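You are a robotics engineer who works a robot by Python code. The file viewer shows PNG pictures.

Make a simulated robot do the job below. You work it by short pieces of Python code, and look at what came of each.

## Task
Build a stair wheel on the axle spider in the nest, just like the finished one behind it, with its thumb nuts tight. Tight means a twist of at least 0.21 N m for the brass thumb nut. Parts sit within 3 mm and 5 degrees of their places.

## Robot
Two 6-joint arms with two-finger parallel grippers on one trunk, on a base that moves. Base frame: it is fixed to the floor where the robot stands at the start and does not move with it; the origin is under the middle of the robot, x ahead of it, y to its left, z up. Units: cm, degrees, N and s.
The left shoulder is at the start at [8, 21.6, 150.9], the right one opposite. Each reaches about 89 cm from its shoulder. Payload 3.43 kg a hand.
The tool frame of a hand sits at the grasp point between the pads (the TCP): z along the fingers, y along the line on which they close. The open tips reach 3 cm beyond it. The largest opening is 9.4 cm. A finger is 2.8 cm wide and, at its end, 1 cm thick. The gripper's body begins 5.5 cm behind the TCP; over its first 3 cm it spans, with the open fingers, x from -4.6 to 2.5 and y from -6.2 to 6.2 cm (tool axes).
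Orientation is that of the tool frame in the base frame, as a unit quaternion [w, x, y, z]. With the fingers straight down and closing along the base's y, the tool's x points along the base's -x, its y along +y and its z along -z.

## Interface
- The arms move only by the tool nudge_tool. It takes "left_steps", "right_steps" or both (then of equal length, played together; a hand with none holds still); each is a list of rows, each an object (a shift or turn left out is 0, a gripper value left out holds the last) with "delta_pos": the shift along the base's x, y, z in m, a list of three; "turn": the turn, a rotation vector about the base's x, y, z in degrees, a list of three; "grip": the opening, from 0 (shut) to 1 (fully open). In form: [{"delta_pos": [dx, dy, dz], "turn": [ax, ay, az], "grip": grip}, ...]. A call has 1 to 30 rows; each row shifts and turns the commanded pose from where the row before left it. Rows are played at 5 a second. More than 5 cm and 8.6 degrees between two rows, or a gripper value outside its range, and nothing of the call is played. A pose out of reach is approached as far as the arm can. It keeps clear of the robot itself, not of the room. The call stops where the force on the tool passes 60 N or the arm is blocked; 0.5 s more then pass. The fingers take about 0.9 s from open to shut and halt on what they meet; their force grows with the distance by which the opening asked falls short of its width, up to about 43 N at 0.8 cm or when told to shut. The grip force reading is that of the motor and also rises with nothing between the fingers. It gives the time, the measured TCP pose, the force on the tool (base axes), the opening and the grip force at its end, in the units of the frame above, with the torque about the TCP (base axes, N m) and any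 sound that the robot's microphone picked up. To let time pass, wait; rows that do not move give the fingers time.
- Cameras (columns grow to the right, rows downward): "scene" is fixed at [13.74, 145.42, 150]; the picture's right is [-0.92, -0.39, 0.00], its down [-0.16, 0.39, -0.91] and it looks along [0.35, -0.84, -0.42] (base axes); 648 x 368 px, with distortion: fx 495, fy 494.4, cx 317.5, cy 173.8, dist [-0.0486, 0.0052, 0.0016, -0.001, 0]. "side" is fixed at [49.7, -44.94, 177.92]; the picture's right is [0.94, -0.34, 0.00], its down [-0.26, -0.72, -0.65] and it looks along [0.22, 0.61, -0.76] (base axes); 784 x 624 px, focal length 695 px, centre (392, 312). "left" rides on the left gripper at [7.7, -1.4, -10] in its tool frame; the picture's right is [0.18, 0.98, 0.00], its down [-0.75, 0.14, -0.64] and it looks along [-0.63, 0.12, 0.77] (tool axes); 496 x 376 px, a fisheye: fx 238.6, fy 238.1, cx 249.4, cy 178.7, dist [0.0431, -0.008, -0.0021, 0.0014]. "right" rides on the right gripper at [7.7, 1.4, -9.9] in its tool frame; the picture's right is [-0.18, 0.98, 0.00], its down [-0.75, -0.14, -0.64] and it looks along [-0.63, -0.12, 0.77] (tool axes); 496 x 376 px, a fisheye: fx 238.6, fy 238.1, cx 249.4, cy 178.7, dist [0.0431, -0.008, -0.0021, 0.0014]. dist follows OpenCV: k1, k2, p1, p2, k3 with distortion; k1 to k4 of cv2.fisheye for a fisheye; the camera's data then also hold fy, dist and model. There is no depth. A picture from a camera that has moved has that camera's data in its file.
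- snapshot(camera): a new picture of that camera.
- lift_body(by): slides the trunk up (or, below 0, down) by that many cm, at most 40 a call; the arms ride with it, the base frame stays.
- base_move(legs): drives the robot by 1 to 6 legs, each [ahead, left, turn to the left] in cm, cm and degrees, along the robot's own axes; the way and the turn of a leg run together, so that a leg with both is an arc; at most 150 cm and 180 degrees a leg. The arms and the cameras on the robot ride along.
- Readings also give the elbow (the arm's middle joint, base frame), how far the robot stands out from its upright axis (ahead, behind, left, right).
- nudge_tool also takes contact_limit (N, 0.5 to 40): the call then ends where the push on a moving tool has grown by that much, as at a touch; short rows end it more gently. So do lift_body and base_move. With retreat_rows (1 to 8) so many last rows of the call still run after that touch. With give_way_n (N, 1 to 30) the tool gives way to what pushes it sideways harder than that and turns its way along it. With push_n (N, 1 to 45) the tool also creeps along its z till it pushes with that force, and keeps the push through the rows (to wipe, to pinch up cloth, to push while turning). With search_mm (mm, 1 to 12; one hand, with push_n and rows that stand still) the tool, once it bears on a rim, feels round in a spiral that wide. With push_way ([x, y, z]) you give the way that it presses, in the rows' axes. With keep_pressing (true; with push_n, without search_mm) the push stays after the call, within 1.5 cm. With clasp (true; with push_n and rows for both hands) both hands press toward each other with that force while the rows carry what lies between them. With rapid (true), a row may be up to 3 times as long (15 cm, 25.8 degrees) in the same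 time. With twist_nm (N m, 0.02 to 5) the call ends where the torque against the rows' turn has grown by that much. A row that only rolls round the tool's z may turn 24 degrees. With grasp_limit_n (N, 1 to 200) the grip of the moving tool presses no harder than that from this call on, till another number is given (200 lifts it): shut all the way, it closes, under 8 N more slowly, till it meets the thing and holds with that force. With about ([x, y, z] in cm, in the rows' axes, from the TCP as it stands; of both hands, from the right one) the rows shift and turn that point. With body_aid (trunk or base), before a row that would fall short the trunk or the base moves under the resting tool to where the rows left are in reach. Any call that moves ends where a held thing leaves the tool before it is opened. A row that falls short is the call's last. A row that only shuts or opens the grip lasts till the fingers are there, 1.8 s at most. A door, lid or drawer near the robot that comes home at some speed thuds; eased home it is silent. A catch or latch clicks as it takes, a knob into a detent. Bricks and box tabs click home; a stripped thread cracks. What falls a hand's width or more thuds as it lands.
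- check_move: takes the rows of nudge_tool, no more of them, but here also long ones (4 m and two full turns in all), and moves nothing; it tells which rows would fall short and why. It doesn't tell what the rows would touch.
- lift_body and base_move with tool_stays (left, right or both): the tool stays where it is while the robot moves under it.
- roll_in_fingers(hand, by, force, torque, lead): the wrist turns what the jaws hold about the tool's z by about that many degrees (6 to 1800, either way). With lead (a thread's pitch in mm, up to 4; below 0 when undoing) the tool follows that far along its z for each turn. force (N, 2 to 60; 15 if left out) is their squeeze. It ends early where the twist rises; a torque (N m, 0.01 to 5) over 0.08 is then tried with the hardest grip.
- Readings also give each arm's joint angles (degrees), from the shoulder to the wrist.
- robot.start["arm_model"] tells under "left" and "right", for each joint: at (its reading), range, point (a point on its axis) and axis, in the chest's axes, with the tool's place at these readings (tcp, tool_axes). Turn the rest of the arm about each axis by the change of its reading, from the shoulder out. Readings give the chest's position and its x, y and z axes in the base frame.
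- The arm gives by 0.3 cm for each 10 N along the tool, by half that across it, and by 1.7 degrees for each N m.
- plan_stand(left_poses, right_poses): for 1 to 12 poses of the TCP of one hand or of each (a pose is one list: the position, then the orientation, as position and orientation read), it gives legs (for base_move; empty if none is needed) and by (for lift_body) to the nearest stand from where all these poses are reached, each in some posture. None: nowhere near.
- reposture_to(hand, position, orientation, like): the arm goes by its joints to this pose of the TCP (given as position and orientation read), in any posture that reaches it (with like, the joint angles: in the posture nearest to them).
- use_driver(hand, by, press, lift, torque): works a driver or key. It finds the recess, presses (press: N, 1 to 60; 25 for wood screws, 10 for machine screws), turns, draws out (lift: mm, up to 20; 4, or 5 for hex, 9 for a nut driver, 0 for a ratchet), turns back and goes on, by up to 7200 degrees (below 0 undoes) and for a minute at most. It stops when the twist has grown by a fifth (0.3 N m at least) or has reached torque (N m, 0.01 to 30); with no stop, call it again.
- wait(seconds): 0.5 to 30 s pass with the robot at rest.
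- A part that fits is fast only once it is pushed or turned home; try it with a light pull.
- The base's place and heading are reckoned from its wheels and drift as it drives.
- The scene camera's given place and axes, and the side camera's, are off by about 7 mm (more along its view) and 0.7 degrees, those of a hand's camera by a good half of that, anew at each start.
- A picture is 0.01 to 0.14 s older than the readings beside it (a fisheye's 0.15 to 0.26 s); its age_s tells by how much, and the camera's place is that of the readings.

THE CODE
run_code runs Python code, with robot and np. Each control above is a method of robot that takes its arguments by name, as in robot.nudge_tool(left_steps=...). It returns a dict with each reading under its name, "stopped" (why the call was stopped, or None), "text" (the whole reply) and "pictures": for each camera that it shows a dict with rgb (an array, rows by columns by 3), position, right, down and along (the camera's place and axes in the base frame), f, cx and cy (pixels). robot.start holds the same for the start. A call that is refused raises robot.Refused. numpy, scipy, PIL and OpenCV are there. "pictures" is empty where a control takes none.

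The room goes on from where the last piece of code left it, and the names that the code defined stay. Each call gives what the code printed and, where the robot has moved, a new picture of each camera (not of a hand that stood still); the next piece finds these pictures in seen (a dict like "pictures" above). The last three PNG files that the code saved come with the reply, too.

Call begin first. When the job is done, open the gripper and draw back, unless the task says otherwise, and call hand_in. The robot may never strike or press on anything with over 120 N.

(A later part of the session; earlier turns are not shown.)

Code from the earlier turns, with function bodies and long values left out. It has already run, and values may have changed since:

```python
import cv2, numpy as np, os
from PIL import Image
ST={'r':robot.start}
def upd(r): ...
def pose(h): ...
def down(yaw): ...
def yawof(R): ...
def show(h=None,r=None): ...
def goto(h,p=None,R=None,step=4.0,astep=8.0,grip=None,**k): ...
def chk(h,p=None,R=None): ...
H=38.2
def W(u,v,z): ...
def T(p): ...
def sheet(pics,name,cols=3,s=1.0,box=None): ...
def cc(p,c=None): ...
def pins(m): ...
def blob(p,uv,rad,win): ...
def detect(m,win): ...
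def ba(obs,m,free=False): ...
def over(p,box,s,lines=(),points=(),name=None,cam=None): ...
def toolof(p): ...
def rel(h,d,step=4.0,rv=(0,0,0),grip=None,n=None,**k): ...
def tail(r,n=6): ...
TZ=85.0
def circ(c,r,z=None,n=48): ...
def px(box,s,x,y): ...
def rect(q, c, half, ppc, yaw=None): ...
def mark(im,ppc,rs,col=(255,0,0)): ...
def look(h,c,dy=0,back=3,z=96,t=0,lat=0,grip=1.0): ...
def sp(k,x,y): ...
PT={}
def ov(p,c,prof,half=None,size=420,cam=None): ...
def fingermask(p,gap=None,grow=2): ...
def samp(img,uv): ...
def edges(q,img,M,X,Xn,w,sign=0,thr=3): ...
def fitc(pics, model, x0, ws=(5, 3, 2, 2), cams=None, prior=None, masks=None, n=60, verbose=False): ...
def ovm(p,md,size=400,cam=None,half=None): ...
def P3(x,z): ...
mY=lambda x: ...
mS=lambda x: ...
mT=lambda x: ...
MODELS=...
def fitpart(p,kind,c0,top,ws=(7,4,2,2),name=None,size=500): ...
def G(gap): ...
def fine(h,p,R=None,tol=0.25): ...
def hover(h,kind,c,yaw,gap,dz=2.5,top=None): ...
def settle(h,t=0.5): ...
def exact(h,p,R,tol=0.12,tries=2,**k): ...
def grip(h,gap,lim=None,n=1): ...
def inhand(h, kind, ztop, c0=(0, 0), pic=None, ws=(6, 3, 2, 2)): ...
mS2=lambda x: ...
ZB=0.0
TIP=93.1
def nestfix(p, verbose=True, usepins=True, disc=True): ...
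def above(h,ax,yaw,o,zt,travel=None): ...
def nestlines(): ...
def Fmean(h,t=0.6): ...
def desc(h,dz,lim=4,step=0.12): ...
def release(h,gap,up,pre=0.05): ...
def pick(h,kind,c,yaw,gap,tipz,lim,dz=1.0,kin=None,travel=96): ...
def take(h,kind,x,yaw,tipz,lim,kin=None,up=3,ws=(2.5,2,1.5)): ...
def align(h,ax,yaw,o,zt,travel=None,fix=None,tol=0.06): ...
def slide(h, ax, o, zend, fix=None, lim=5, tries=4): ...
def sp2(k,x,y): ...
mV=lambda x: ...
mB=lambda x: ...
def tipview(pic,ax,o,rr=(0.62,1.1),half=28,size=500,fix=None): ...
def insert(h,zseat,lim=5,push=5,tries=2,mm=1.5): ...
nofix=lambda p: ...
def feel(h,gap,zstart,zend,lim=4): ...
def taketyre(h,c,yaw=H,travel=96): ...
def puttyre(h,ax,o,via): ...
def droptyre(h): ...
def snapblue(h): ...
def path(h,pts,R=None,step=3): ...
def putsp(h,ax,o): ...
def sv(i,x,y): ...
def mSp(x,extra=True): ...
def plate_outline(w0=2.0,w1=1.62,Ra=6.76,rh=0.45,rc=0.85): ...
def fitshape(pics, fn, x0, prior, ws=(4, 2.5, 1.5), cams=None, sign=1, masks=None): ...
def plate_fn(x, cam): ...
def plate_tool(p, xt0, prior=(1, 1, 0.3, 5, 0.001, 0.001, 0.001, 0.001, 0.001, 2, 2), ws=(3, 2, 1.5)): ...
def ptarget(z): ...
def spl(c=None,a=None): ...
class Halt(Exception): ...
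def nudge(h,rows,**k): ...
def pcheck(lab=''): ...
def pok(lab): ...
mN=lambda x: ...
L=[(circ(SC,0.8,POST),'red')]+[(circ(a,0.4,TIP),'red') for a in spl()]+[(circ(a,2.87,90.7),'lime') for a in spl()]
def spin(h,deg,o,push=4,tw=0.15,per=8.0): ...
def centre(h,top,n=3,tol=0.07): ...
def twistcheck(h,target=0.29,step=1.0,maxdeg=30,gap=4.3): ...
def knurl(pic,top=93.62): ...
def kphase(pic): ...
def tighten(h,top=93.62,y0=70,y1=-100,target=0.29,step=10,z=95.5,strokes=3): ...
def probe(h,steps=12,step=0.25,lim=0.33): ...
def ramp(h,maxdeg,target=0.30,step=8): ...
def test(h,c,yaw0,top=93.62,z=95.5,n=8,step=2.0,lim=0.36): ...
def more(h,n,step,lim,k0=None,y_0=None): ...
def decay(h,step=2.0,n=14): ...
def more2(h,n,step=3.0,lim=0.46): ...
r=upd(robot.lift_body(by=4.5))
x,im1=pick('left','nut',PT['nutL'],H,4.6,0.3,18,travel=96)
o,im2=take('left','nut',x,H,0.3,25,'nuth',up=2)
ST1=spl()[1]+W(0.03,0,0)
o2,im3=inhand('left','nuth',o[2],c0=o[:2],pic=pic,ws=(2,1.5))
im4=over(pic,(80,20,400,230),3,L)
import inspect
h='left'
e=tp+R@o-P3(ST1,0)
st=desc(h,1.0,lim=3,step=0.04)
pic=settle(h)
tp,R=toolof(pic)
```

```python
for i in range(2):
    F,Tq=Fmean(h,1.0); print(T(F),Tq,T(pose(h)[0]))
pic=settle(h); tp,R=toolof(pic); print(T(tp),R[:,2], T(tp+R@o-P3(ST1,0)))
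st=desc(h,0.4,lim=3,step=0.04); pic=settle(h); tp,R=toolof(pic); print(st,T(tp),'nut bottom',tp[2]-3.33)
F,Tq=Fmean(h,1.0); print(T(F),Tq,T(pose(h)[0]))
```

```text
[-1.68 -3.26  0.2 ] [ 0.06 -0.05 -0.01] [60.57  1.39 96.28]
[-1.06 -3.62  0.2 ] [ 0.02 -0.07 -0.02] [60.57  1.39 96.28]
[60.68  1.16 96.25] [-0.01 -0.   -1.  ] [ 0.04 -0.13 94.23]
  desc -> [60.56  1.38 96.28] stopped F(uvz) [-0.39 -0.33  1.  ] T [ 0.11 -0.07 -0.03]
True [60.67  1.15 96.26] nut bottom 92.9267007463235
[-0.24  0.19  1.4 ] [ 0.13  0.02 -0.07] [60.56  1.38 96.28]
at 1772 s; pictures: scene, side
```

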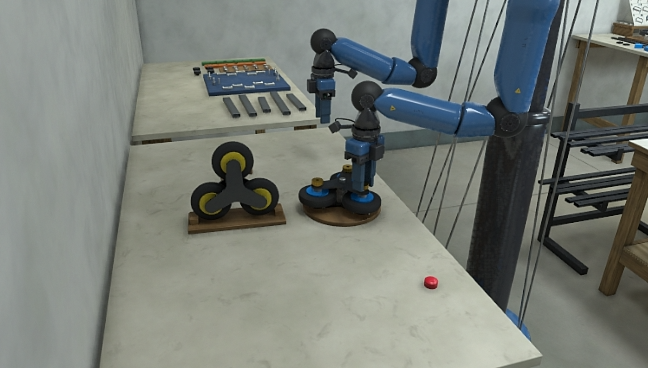

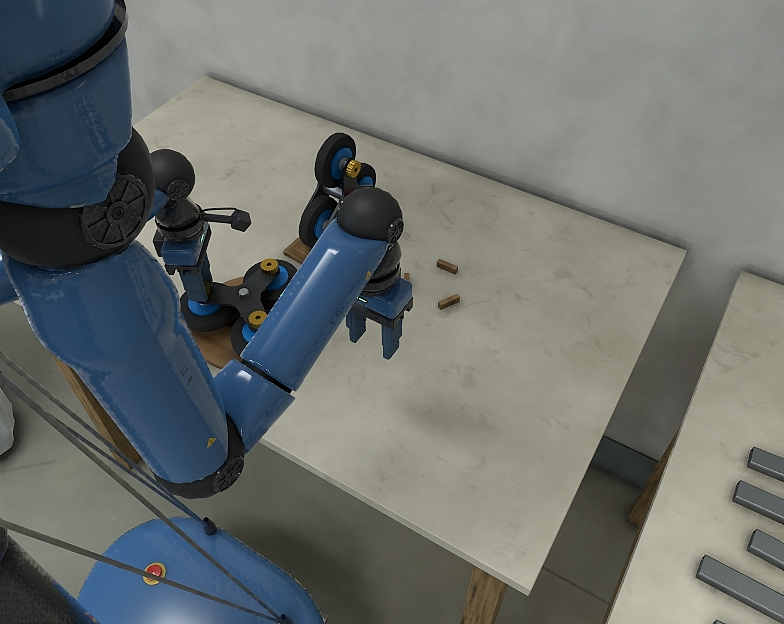

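```python
for i in range(3):
    r,pic=spin(h,90,o)
    tp,R=toolof(pic); print('   bottom',tp[2]-3.33, T(tp), R[:,2])
    if r['stopped']: break
```

```text
spin 90 -> [60.86  1.33 96.15] yaw 30 F [ 1.77 -0.5   3.  ] T [-0.03  0.07  0.05] j6 51.6 None
   bottom 92.82515784605015 [60.91  1.3  96.16] [-0. -0. -1.]
  spin 90 -> [60.76  1.1  96.1 ] yaw -60 F [ 1.27 -2.27  2.3 ] T [-0.02  0.02 -0.01] j6 -38.0 None
   bottom 92.75446115482997 [60.74  1.02 96.08] [ 0.01  0.   -1.  ]
  spin 90 -> [60.6   1.13 96.12] yaw -150 F [-1.3  -3.43  2.4 ] T [-0.14 -0.04  0.04] j6 -128.1 None
   bottom 92.79057096041949 [60.66  1.15 96.12] [-0. -0. -1.]
at 1783 s; pictures: scene, left, side
```

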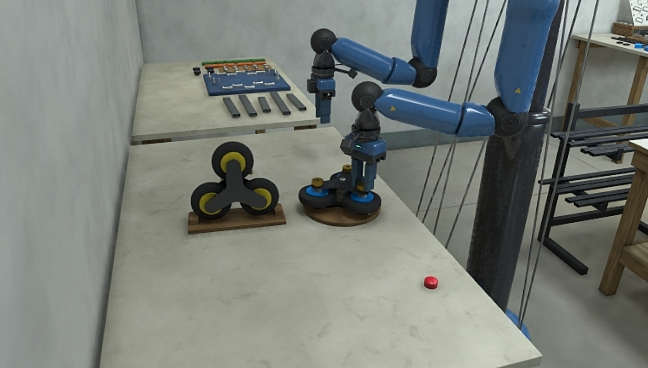

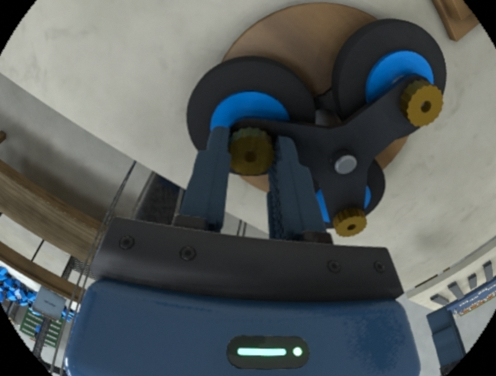

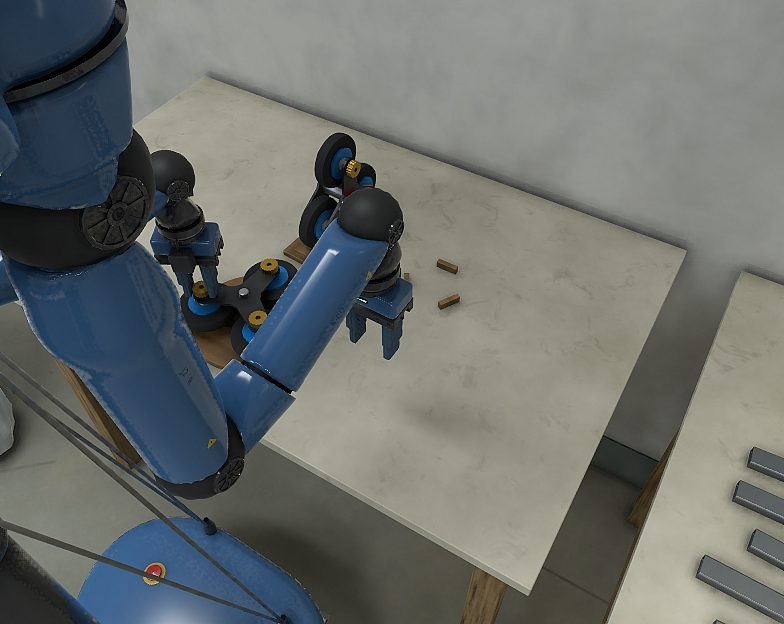

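```python
r=rel(h,[0,0,0.2],n=4); F,Tq=Fmean(h,1.0); print('pull',T(F),T(pose(h)[0]),r['stopped'])
r=rel(h,[0,0,-0.08],n=2); F,Tq=Fmean(h,1.0); print('back',T(F),T(pose(h)[0]),r['stopped'])
```

```text
pull [-0.65 -2.29 -1.9 ] [60.53  1.13 96.11] None
back [-0.09 -2.22  1.1 ] [60.53  1.13 96.11] None
at 1787 s; pictures: scene, side
```

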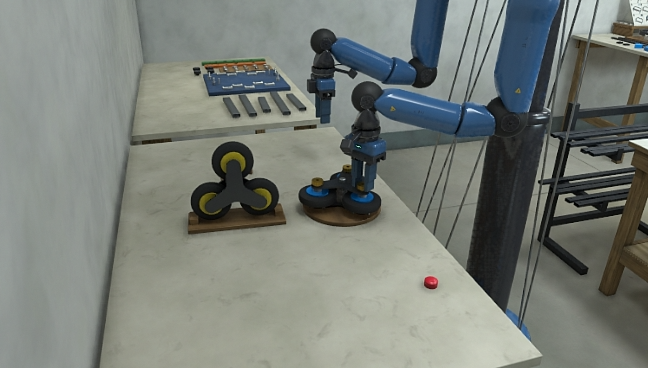

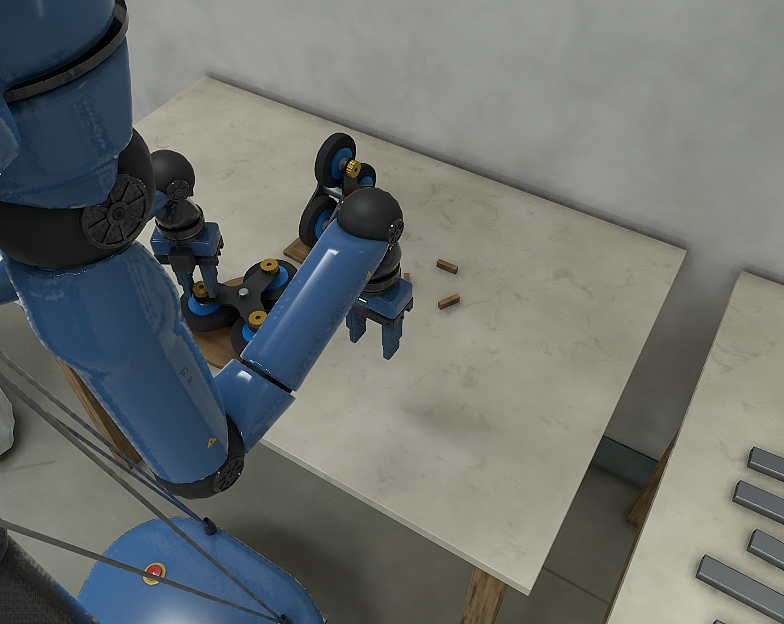

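```python
grip(h,4.2,n=2); settle(h); p_,R_=pose(h); print(T(p_),ST['r']['left_finger_gap'])
c=P3(ST1,96.05)
goto(h,c,down(H-80)); goto(h,c,down(H-10)); exact(h,c,down(H+60))
im=centre(h,94.05,n=4,tol=0.08); Image.fromarray(im).save('a.png'); show(h)
```

```text
[60.65  1.32 96.08] 4.25
  nut off [-0.01  0.1 ] (120, 0.2)
  nut off [0.01 0.09] (120, 0.19)
  nut off [ 0.04 -0.11] (120, 0.22)
  nut off [-0.04  0.06] (119, 0.22)
left p [47.01 38.48 96.02] yaw 97.8 zax [-0.01  0.   -1.  ] F [-0.2, 0.2, -1.4] T [0.01, -0.01, 0.02] gap 4.25 gf 0.0 J [-21.9, -4.5, 0.0, 106.3, -0.2, -102.2, 81.6]
  stopped: None | t 1800.8 chest [22.68, 7.49, 150.05]
at 1801 s; pictures: scene, left, side, a.png
```

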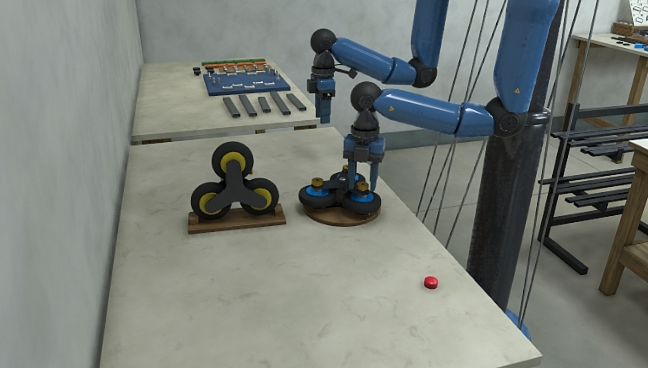

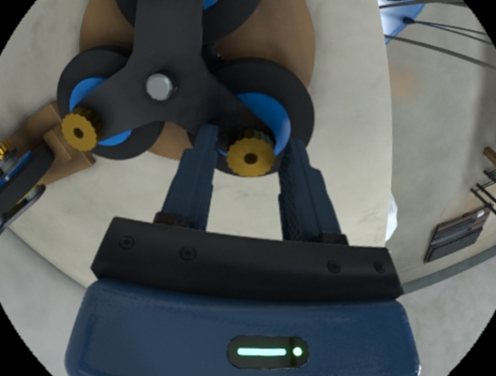

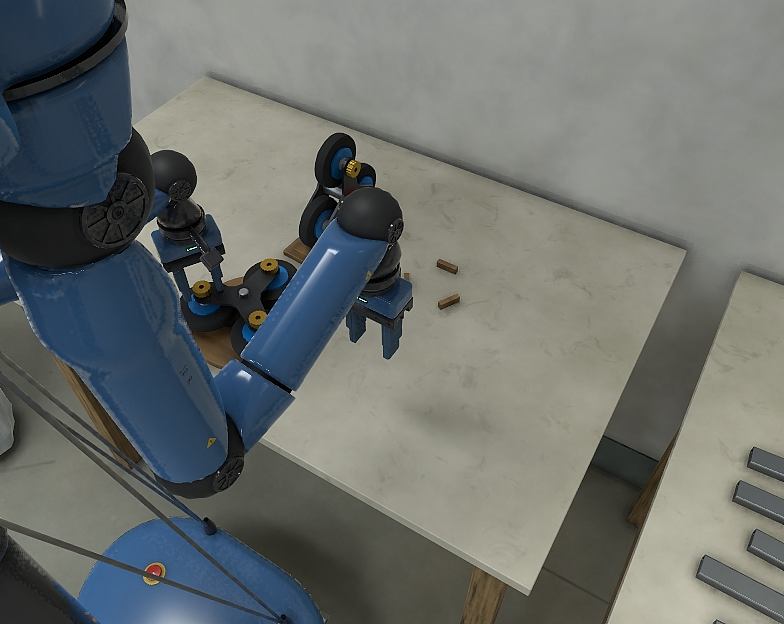

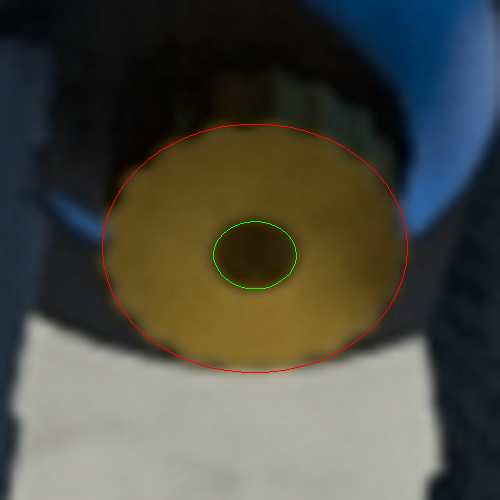

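```python
r=upd(robot.roll_in_fingers(hand='left',by=1300,force=15,torque=0.3,lead=1.25)); tail(r); show(h); print(T(pose(h)[0]))
```

```text
fingers rolled: 1130.0 | strokes: 7
left p [47.02 38.57 95.65] yaw -132.5 zax [-0.    0.01 -1.  ] F [0.2, -0.1, 1.0] T [0.01, -0.01, 0.0] gap 4.47 gf 0.1 J [-22.1, -4.8, 0.0, 106.0, -0.4, -101.2, -148.6]
  stopped: None | t 1863.4 chest [22.69, 7.49, 150.05]
[60.8   1.23 95.65]
at 1863 s; pictures: scene, left, side
```

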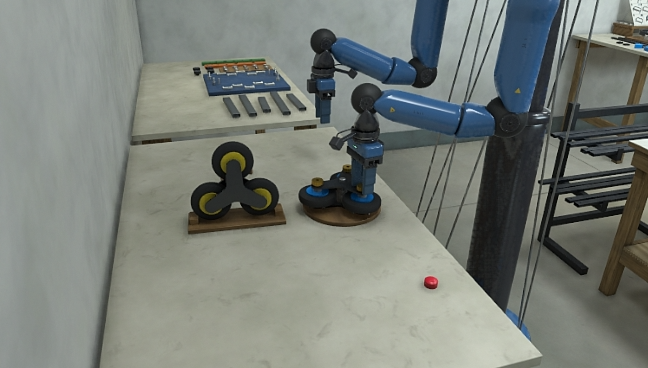

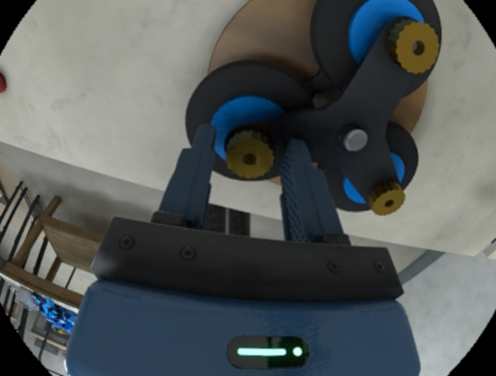

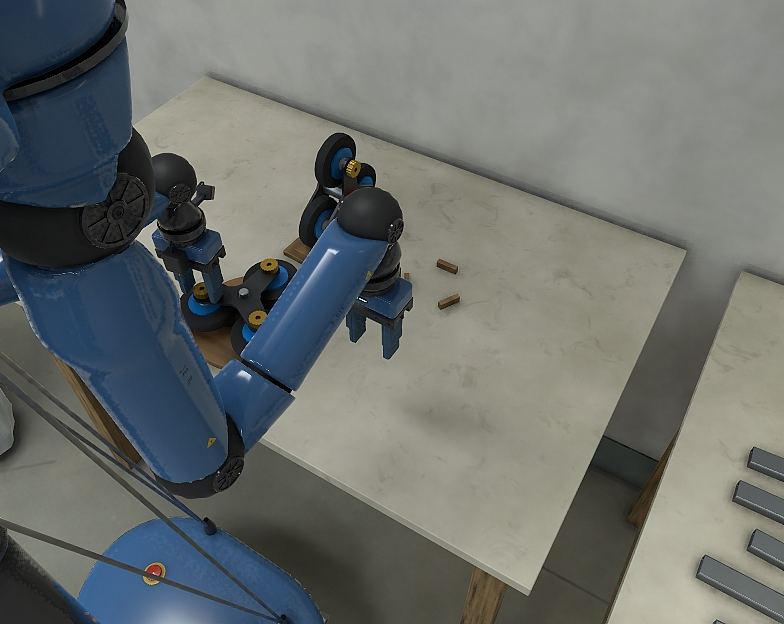

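```python
print(r['text']); print({k:v for k,v in r.items() if k not in ('text','pictures') and not k.startswith(('left','right'))})
c=P3(ST1,95.7)
goto(h,c,down(H-100)); goto(h,c,down(H-20)); exact(h,P3(ST1,95.6),down(H+60))
im=centre(h,93.62,n=4,tol=0.09); Image.fromarray(im).save('a.png'); show(h)
```

```text
clock: 1863.4
left_position: [47.02, 38.57, 95.65]
left_orientation: [-0.003, 0.915, 0.403, -0.001]
left_wrist_force: [0.2, -0.1, 1.0]
left_mean force: [0.3, -0.17, 0.04]
left_torque: [0.01, -0.01, 0.0]
left_finger_gap: 4.47
left_gripper_force: 0.1
left_joint angles: [-22.1, -4.8, 0.0, 106.0, -0.4, -101.2, -148.6]
left_elbow: [16.15, 29.52, 113.57]
right_position: [68.36, 13.29, 103.09]
right_orientation: [-0.001, -0.327, 0.945, -0.001]
right_wrist_force: [-0.7, 0.6, 0.3]
right_mean force: [0.1, 0.05, -0.03]
right_torque: [0.0, -0.02, -0.01]
right_finger_gap: 4.54
right_gripper_force: 0.1
right_joint angles: [3.7, -3.9, 0.0, 118.4, -0.1, -114.7, -3.6]
right_elbow: [43.14, -3.83, 113.74]
trunk travel left (down, up): [-83.2, 0.8]
robot x, y, heading: [22.42, 7.28, 37.7]
stands out: [48.3, 39.3, 35.7, 36.2]
chest position: [22.69, 7.49, 150.05]
chest axes: [[0.7864, 0.6177, -0.0002], [-0.6177, 0.7864, 0.0], [0.0001, 0.0001, 1.0]]
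fingers rolled: 1130.0
strokes: 7
{'stopped': None, 'clock': 1863.4, 'trunk travel left (down, up)': [-83.2, 0.8], 'robot x, y, heading': [22.42, 7.28, 37.7], 'stands out': [48.3, 39.3, 35.7, 36.2], 'chest position': [22.69, 7.49, 150.05], 'chest axes': [[0.7864, 0.6177, -0.0002], [-0.6177, 0.7864, 0.0], [0.0001, 0.0001, 1.0]], 'fingers rolled': 1130.0, 'strokes': 7}
  nut off [0.15 0.02] (120, 0.25)
  nut off [-0.02  0.09] (109, 0.22)
  nut off [-0.03  0.07] (120, 0.22)
left p [47.01 38.62 95.73] yaw 98.3 zax [-0.  0. -1.] F [-0.3, 0.4, -0.1] T [0.02, -0.01, 0.0] gap 4.47 gf 0.0 J [-21.6, -4.7, 0.0, 106.0, 0.0, -101.4, 81.8]
  stopped: None | t 1873.5 chest [22.69, 7.48, 150.05]
at 1874 s; pictures: scene, left, side, a.png
```

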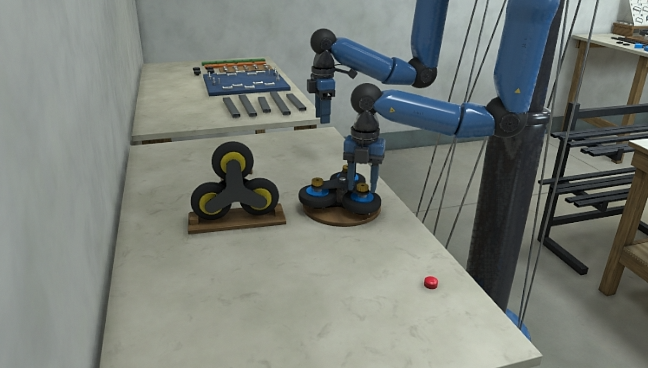

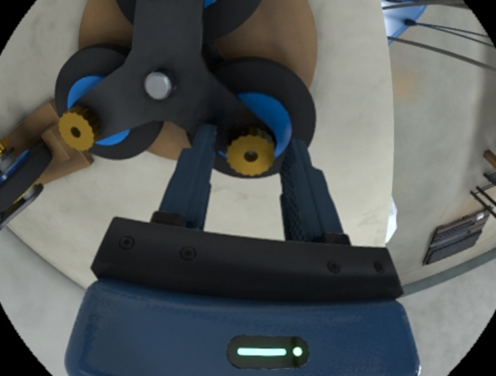

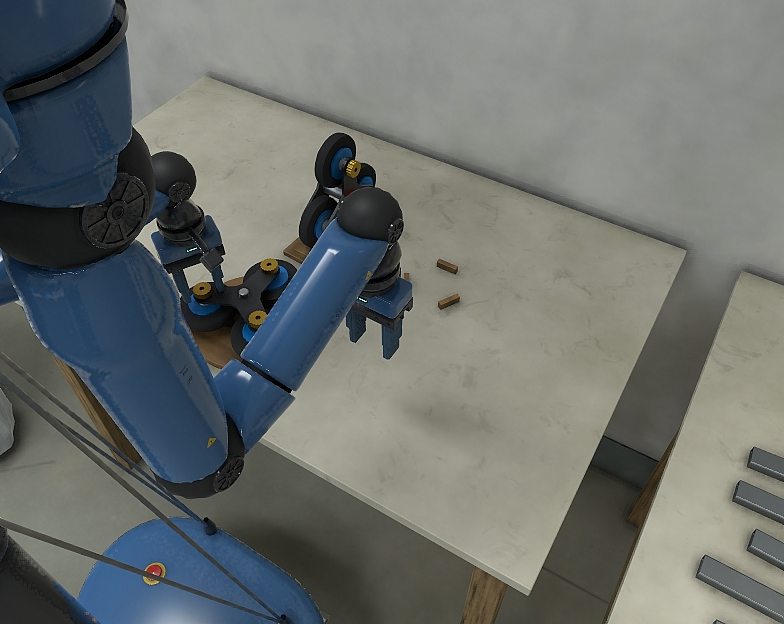

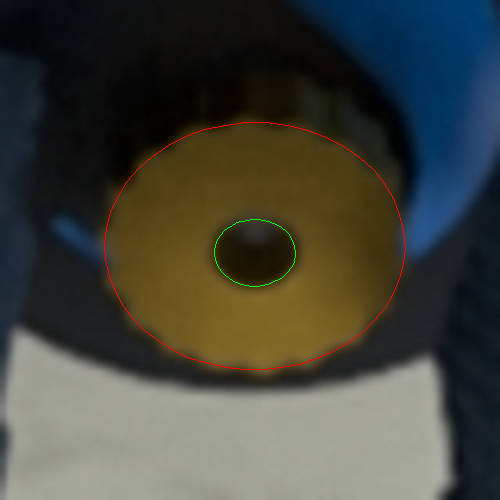

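```python
goto(h,P3(pose(h)[0],95.52),step=0.1,contact_limit=3)
grip(h,0,lim=200,n=4); pic=settle(h); print('gripped',ST['r'][h+'_finger_gap'],T(ST['r'][h+'_wrist_force']),ST['r'][h+'_torque'])
print(more2(h,8,step=4.0,lim=0.40)); show(h)
```

```text
gripped 2.87 [ 2.21 -0.59  1.4 ] [0.06, -0.01, 0.01]
  hand 3.9 nut 3.6  Tz 0.03 then 0.03 gap 2.87 dt 0.9
  hand 8.0 nut 7.8  Tz 0.04 then 0.02 gap 2.87 dt 0.7
  hand 12.2 nut 12.0  Tz 0.06 then 0.04 gap 2.87 dt 0.7
  hand 15.7 nut 15.7  Tz 0.03 then 0.05 gap 2.87 dt 0.6
  hand 20.0 nut 19.7  Tz 0.01 then 0.00 gap 2.87 dt 0.6
  hand 23.9 nut 23.7  Tz 0.01 then 0.04 gap 2.87 dt 0.7
  hand 27.9 nut 27.7  Tz 0.02 then 0.09 gap 2.87 dt 0.7
  hand 31.9 nut 31.8  Tz 0.07 then 0.01 gap 2.87 dt 0.7
False
left p [46.92 38.61 95.37] yaw 66.5 zax [ 0.01  0.   -1.  ] F [2.9, 1.1, 0.8] T [0.03, -0.02, 0.01] gap 2.87 gf 42.9 J [-21.6, -5.1, 0.0, 105.9, 0.1, -100.4, 50.0]
  stopped: None | t 1886.6 chest [22.71, 7.5, 149.99]
at 1887 s; pictures: scene, left, side
```

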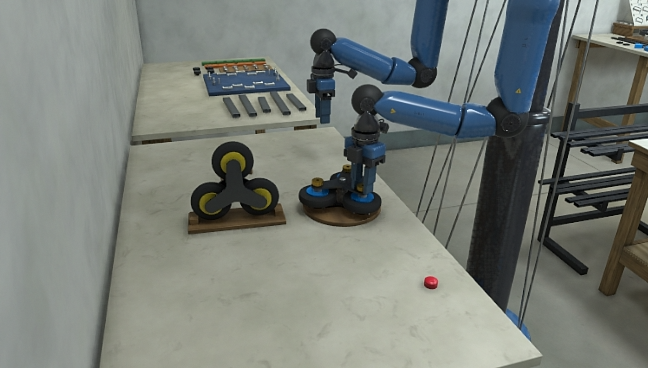

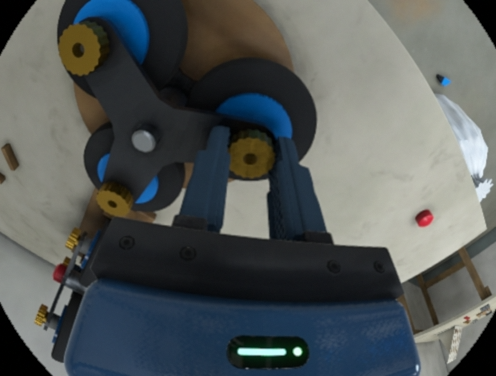

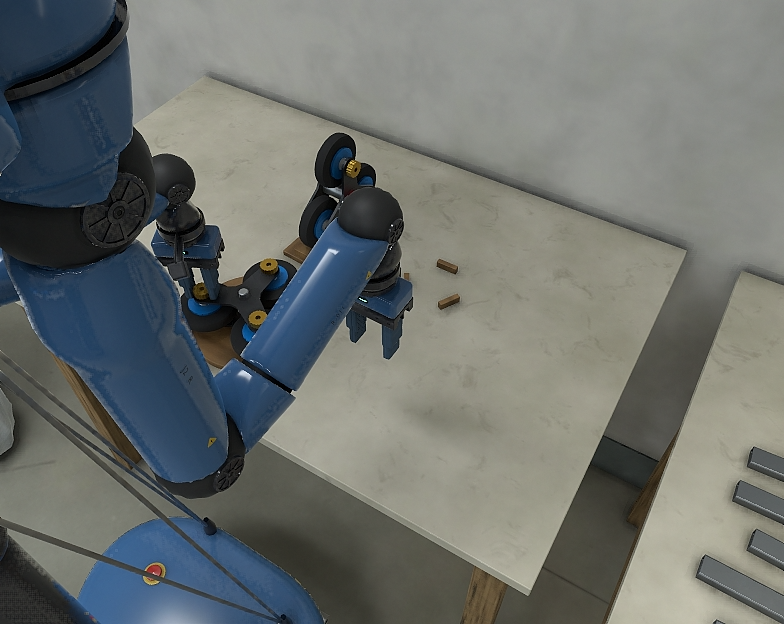

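```python
def turn_until(h,n,step=8,lim=0.13):
    for i in range(n):
        r=nudge(h,[{'turn':[0,0,-step/2]}]*2,twist_nm=0.3); t1=r[h+'_torque'][2]
        print('  yaw %.0f Tz %.2f F'%((yawof(pose(h)[1])-H+180)%360-180,t1),T(r[h+'_wrist_force']),'z',pose(h)[0][2],r['stopped'])
        if t1>lim or r['stopped']: return True
    return False
print(turn_until(h,21)); show(h)
```

```text
yaw 20 Tz 0.07 F [ 2.38 -0.86  0.5 ] z 95.36 None
  yaw 12 Tz 0.11 F [ 2.68 -2.74  1.1 ] z 95.36 None
  yaw 4 Tz 0.12 F [ 3.38 -2.66  0.2 ] z 95.36 None
  yaw -3 Tz 0.16 F [ 2.75 -3.94 -0.3 ] z 95.45 None
True
left p [46.92 38.63 95.45] yaw 34.8 zax [ 0.01 -0.   -1.  ] F [4.6, -1.4, -0.3] T [0.04, -0.05, 0.16] gap 2.87 gf 42.7 J [-21.5, -5.0, 0.0, 105.8, 0.3, -100.4, 18.3]
  stopped: None | t 1889.7 chest [22.78, 7.56, 149.87]
at 1890 s; pictures: scene, left, side
```

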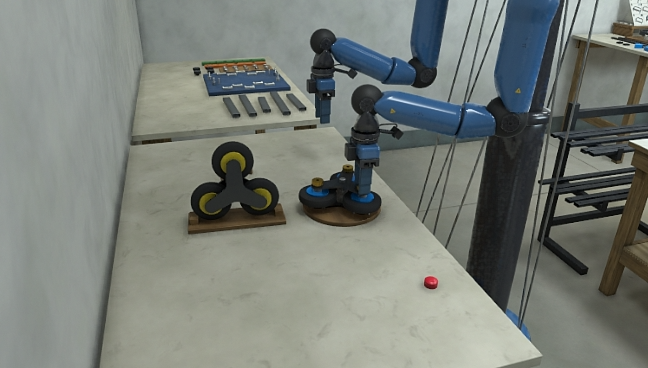

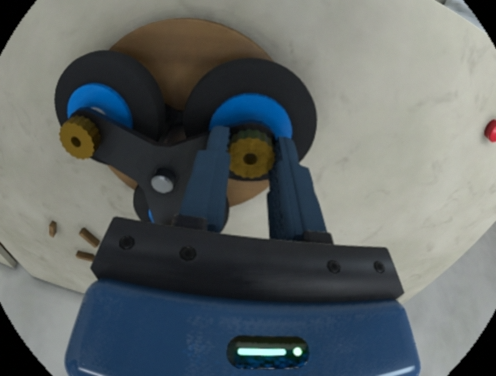

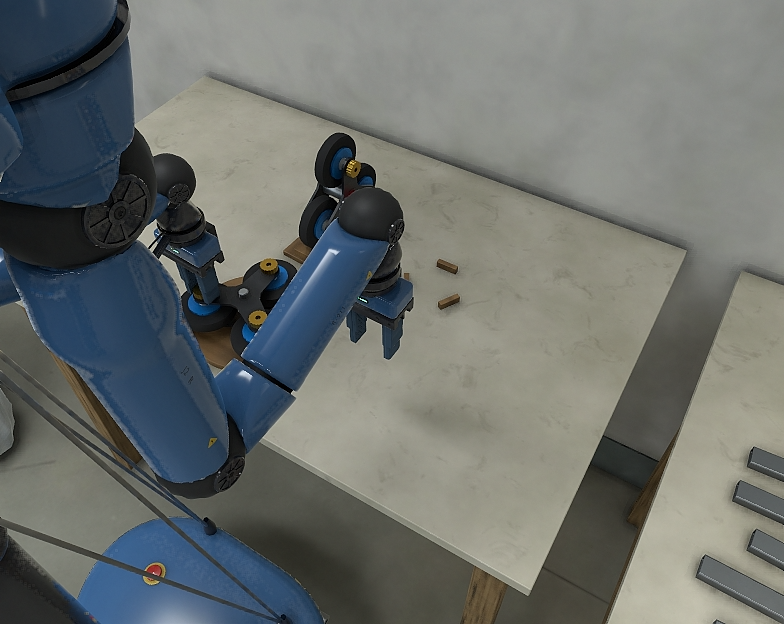

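```python
print(more2(h,20,step=4.0,lim=0.40)); show(h)
```

```text
hand 3.9 nut 3.9  Tz 0.21 then 0.07 gap 2.87 dt 0.7
  hand 8.0 nut 8.0  Tz 0.19 then 0.13 gap 2.87 dt 0.6
  hand 11.8 nut 11.9  Tz 0.16 then 0.14 gap 2.87 dt 0.8
  hand 15.8 nut 15.9  Tz 0.22 then 0.10 gap 2.87 dt 0.6
  hand 20.0 nut 20.0  Tz 0.21 then 0.12 gap 2.87 dt 0.8
  hand 23.7 nut 23.7  Tz 0.23 then 0.12 gap 2.87 dt 0.6
  hand 27.8 nut 27.7  Tz 0.29 then 0.16 gap 2.87 dt 0.6
  hand 31.7 nut 31.6  Tz 0.28 then 0.17 gap 2.87 dt 0.6
  hand 35.8 nut 35.4  Tz 0.22 then 0.13 gap 2.87 dt 0.7
  hand 40.0 nut 39.4  Tz 0.33 then 0.18 gap 2.87 dt 0.7
  hand 44.0 nut 43.0  Tz 0.27 then 0.16 gap 2.87 dt 0.8
  hand 47.8 nut 47.2  Tz 0.33 then 0.13 gap 2.87 dt 0.6
  hand 51.9 nut 50.8  Tz 0.29 then 0.16 gap 2.87 dt 0.7
  hand 55.8 nut 54.5  Tz 0.30 then 0.19 gap 2.87 dt 0.6
  hand 59.9 nut 56.9  Tz 0.29 then 0.15 gap 2.9 dt 0.6
  hand 63.8 nut 57.3  Tz 0.25 then 0.15 gap 2.9 dt 0.6
  hand 67.8 nut 58.0  Tz 0.25 then 0.16 gap 2.86 dt 0.6
  hand 72.2 nut 58.2  Tz 0.13 then -0.02 gap 2.85 dt 0.9
  hand 76.0 nut 57.5  Tz 0.14 then 0.10 gap 2.82 dt 0.7
  hand 79.8 nut 59.0  Tz 0.33 then 0.26 gap 2.81 dt 0.6
False
left p [46.91 38.63 95.39] yaw -45.3 zax [-0. -0. -1.] F [-2.5, -1.6, 0.6] T [0.05, -0.05, 0.26] gap 2.81 gf 43.0 J [-21.6, -4.6, 0.0, 105.4, 0.1, -101.1, -61.9]
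  stopped: None | t 1913.6 chest [22.7, 7.48, 150.05]
at 1914 s; pictures: scene, left, side
```

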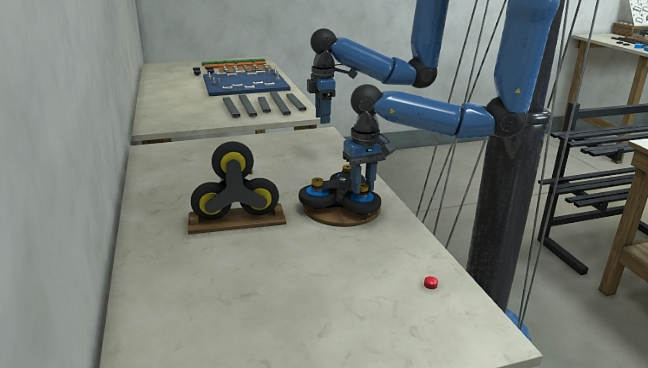

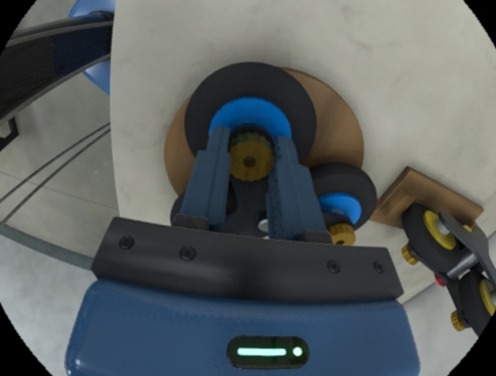

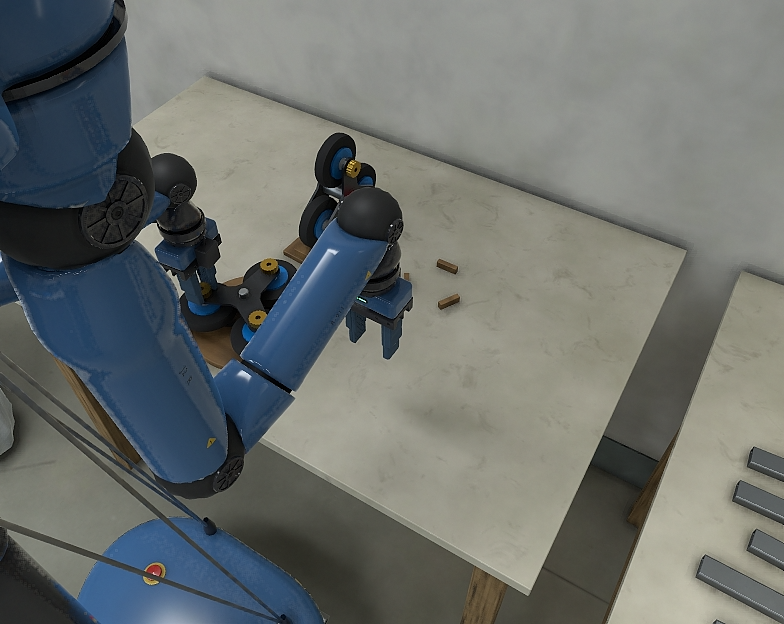

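```python
print(more2(h,10,step=3.0,lim=0.41)); show(h)
```

```text
hand 2.6 nut 1.9  Tz 0.37 then 0.22 gap 2.81 dt 0.6
  hand 5.9 nut 5.0  Tz 0.41 then 0.15 gap 2.81 dt 0.7
  hand 8.7 nut 8.0  Tz 0.37 then 0.21 gap 2.81 dt 0.7
  hand 11.6 nut 10.8  Tz 0.20 then 0.11 gap 2.81 dt 1.0
  hand 14.7 nut 13.8  Tz 0.41 then 0.21 gap 2.81 dt 0.7
  hand 17.6 nut 16.6  Tz 0.39 then 0.22 gap 2.81 dt 0.6
  hand 20.8 nut 19.8  Tz 0.39 then 0.22 gap 2.81 dt 0.6
  hand 23.8 nut 22.4  Tz 0.42 then 0.20 gap 2.82 dt 0.6
  hand 26.5 nut 24.8  Tz 0.38 then 0.23 gap 2.82 dt 0.6
  hand 29.7 nut 28.1  Tz 0.26 then 0.14 gap 2.82 dt 1.0
False
left p [46.93 38.66 95.4 ] yaw -75.2 zax [-0.01 -0.01 -1.  ] F [4.8, -1.1, -1.8] T [0.03, 0.0, 0.14] gap 2.82 gf 42.7 J [-21.5, -4.9, 0.0, 105.8, 0.2, -101.1, -91.9]
  stopped: None | t 1926.2 chest [22.98, 7.44, 150.12]
at 1926 s; pictures: scene, left, side
```

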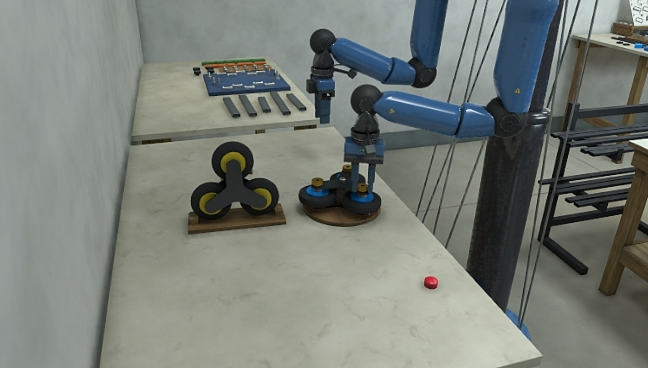

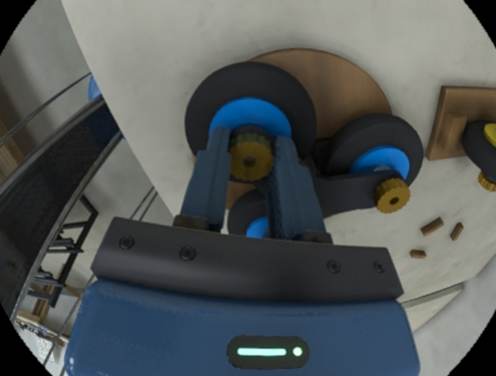

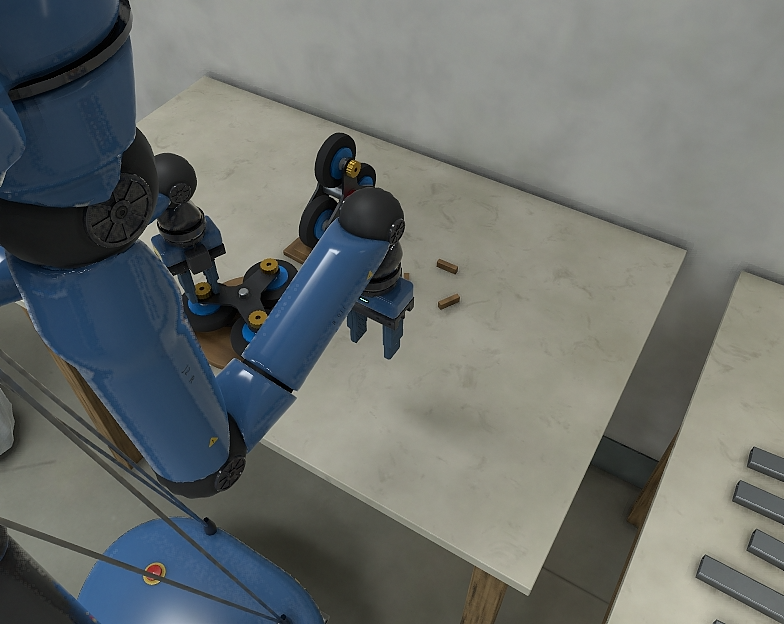

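```python
grip(h,4.5,n=2); rel(h,[0,0,4.0],step=0.7,contact_limit=5); settle(h); show(h)
p_,_=pose(h)
goto(h,P3(p_,100),down(H-50)); goto(h,P3(p_,100),down(H)); 
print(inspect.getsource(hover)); print({k:v['h'] for k,v in MODELS.items()}); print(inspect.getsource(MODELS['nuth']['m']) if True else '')
print(PT['cap'],T(PT['cap']))
cp=W(56.3,32.0,0)
goto(h,P3(cp,100),down(H)); goto(h,P3(cp,92),down(H),grip=G(4.5)); pic=settle(h); Image.fromarray(pic['rgb']).resize((992,752),Image.BICUBIC).save('a.png')
```

```text
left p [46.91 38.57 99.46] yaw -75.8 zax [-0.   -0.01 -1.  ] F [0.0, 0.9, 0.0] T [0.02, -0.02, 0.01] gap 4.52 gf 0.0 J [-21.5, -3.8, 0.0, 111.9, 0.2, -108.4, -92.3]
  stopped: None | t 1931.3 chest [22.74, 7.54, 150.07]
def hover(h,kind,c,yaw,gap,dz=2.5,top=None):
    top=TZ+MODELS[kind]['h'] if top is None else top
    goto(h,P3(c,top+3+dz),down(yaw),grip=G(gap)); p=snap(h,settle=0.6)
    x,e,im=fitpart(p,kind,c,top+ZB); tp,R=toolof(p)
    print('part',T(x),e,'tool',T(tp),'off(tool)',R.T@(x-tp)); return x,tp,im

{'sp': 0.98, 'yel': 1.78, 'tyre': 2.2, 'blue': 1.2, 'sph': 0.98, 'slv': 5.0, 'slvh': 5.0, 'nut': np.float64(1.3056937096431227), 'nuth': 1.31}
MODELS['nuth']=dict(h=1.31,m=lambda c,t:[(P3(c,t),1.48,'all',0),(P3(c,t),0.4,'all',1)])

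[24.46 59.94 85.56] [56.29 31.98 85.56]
at 1939 s; pictures: scene, left, side, a.png
```

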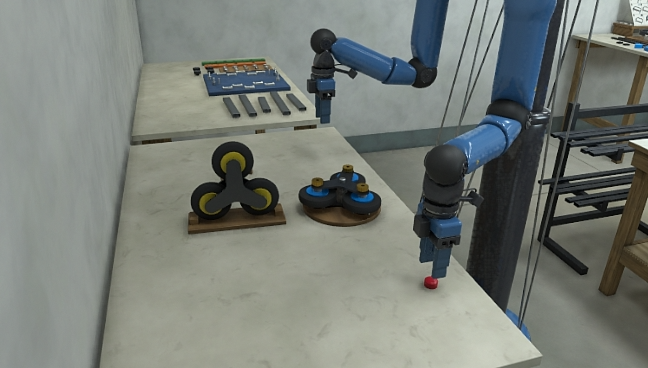

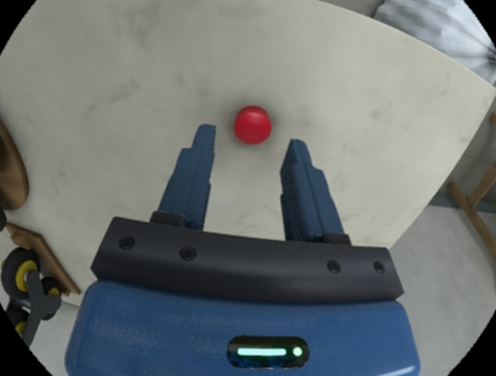

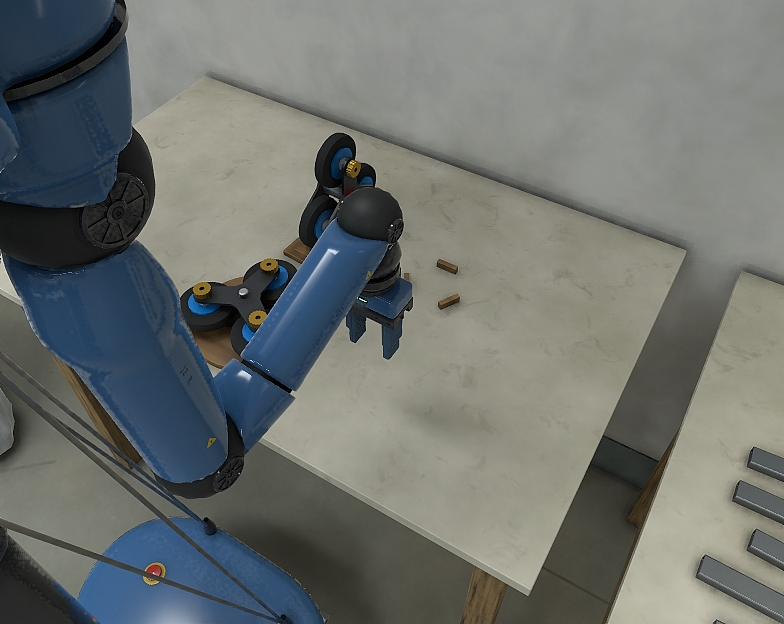

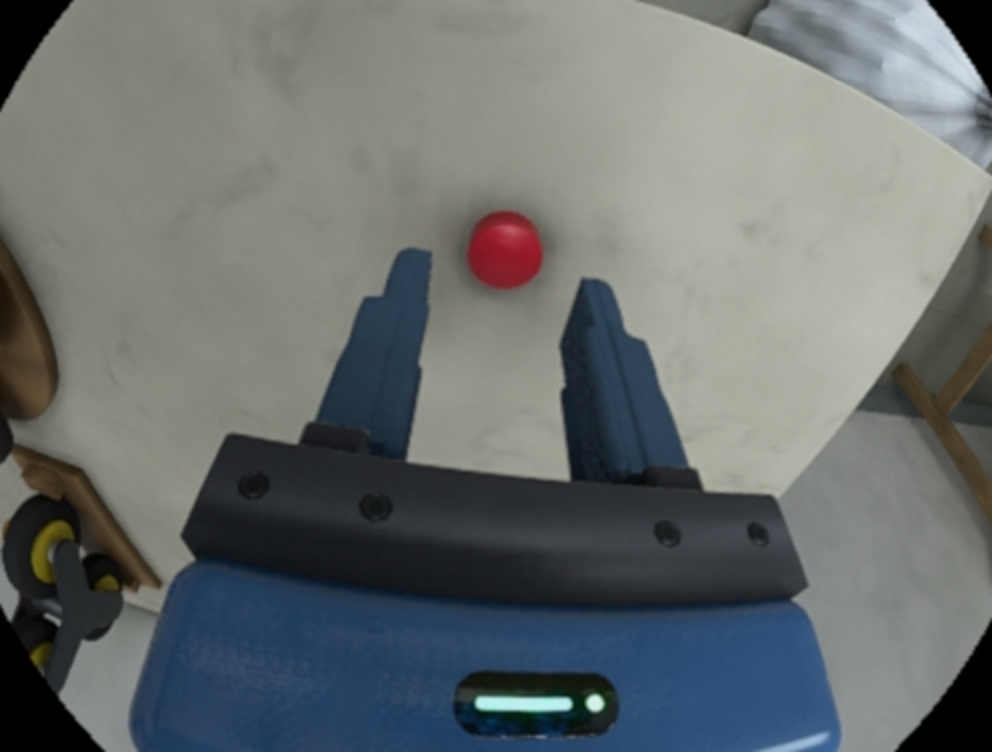

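```python
CP=[]
for yw in (0,100,-100):
    goto(h,P3(cp,90.8),down(H+yw)); CP.append(settle(h))
goto(h,P3(cp,90.8),down(H)); 
print(ZB,TZ)
md=lambda x:[(np.array([x[0],x[1],TZ+ZB]),x[2],'near',1),(np.array([x[0],x[1],TZ+ZB+x[3]]),x[2],'far',1)]
x,e=fitc(CP,md,[cp[0],cp[1],1.33,0.9],ws=(5,3,2,2)); print(T(P3(x[:2],0)),x[2:],e)
Image.fromarray(np.hstack([ovm(p,md(x),size=400) for p in CP])).save('a.png'); xcap=x
```

```text
0.0 85.0
[56.23 31.94  0.  ] [1.37 1.21] (167, 0.32)
at 1948 s; pictures: scene, left, side, a.png
```

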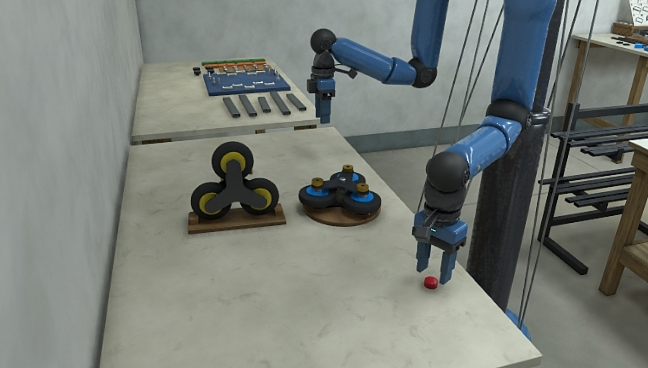

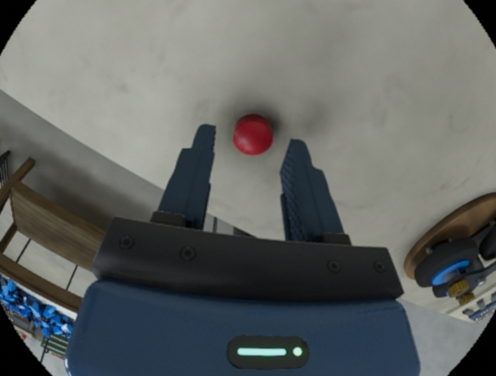

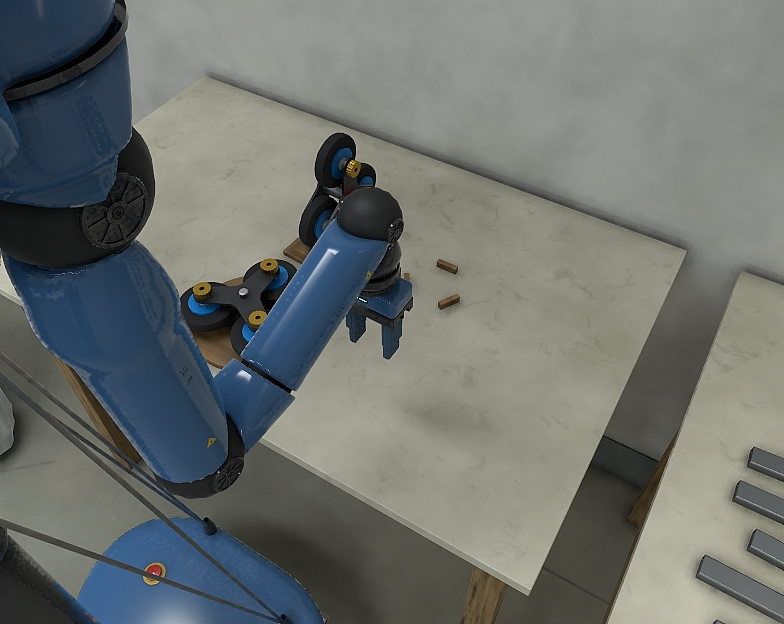

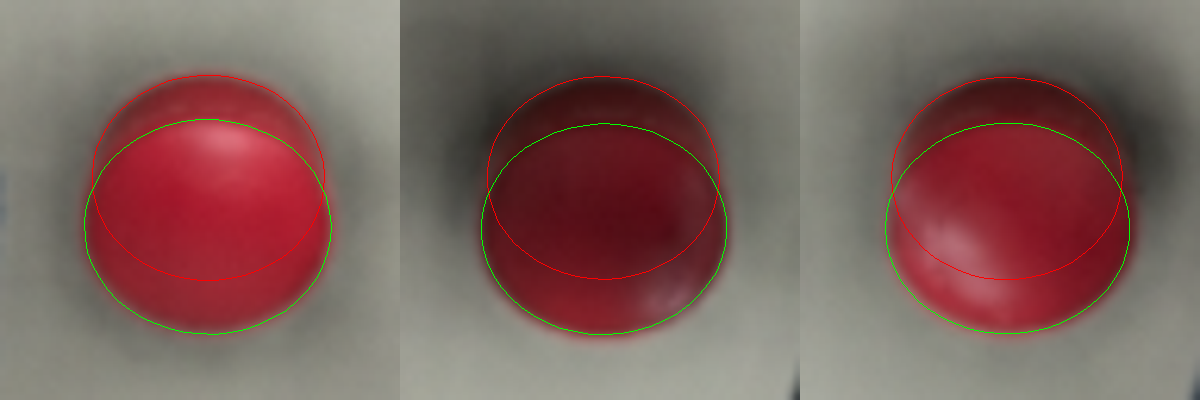

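```python
MODELS['cap']=dict(h=1.21,m=lambda c,t:[(P3(c,t-1.21),1.37,'near',0),(P3(c,t),1.37,'far',0)])
x,tp,im=hover(h,'cap',P3(xcap[:2],0),H,4.5,dz=0.8)
o,im2=take(h,'cap',x,H,0.25,25,up=3)
print(o, T(pose(h)[0])); Image.fromarray(np.hstack([im,im2])).save('a.png')
```

```text
part [56.28 31.94 86.21] (56, 0.14) tool [56.09 32.35 90.73] off(tool) [-0.02  0.42  4.53]
in hand [0.17 0.2  4.54] (15, 0.79) gap 0.0 gf 13.5
[0.17 0.2  4.54] [55.77 32.55 93.73]
at 1957 s; pictures: scene, left, side, a.png
```

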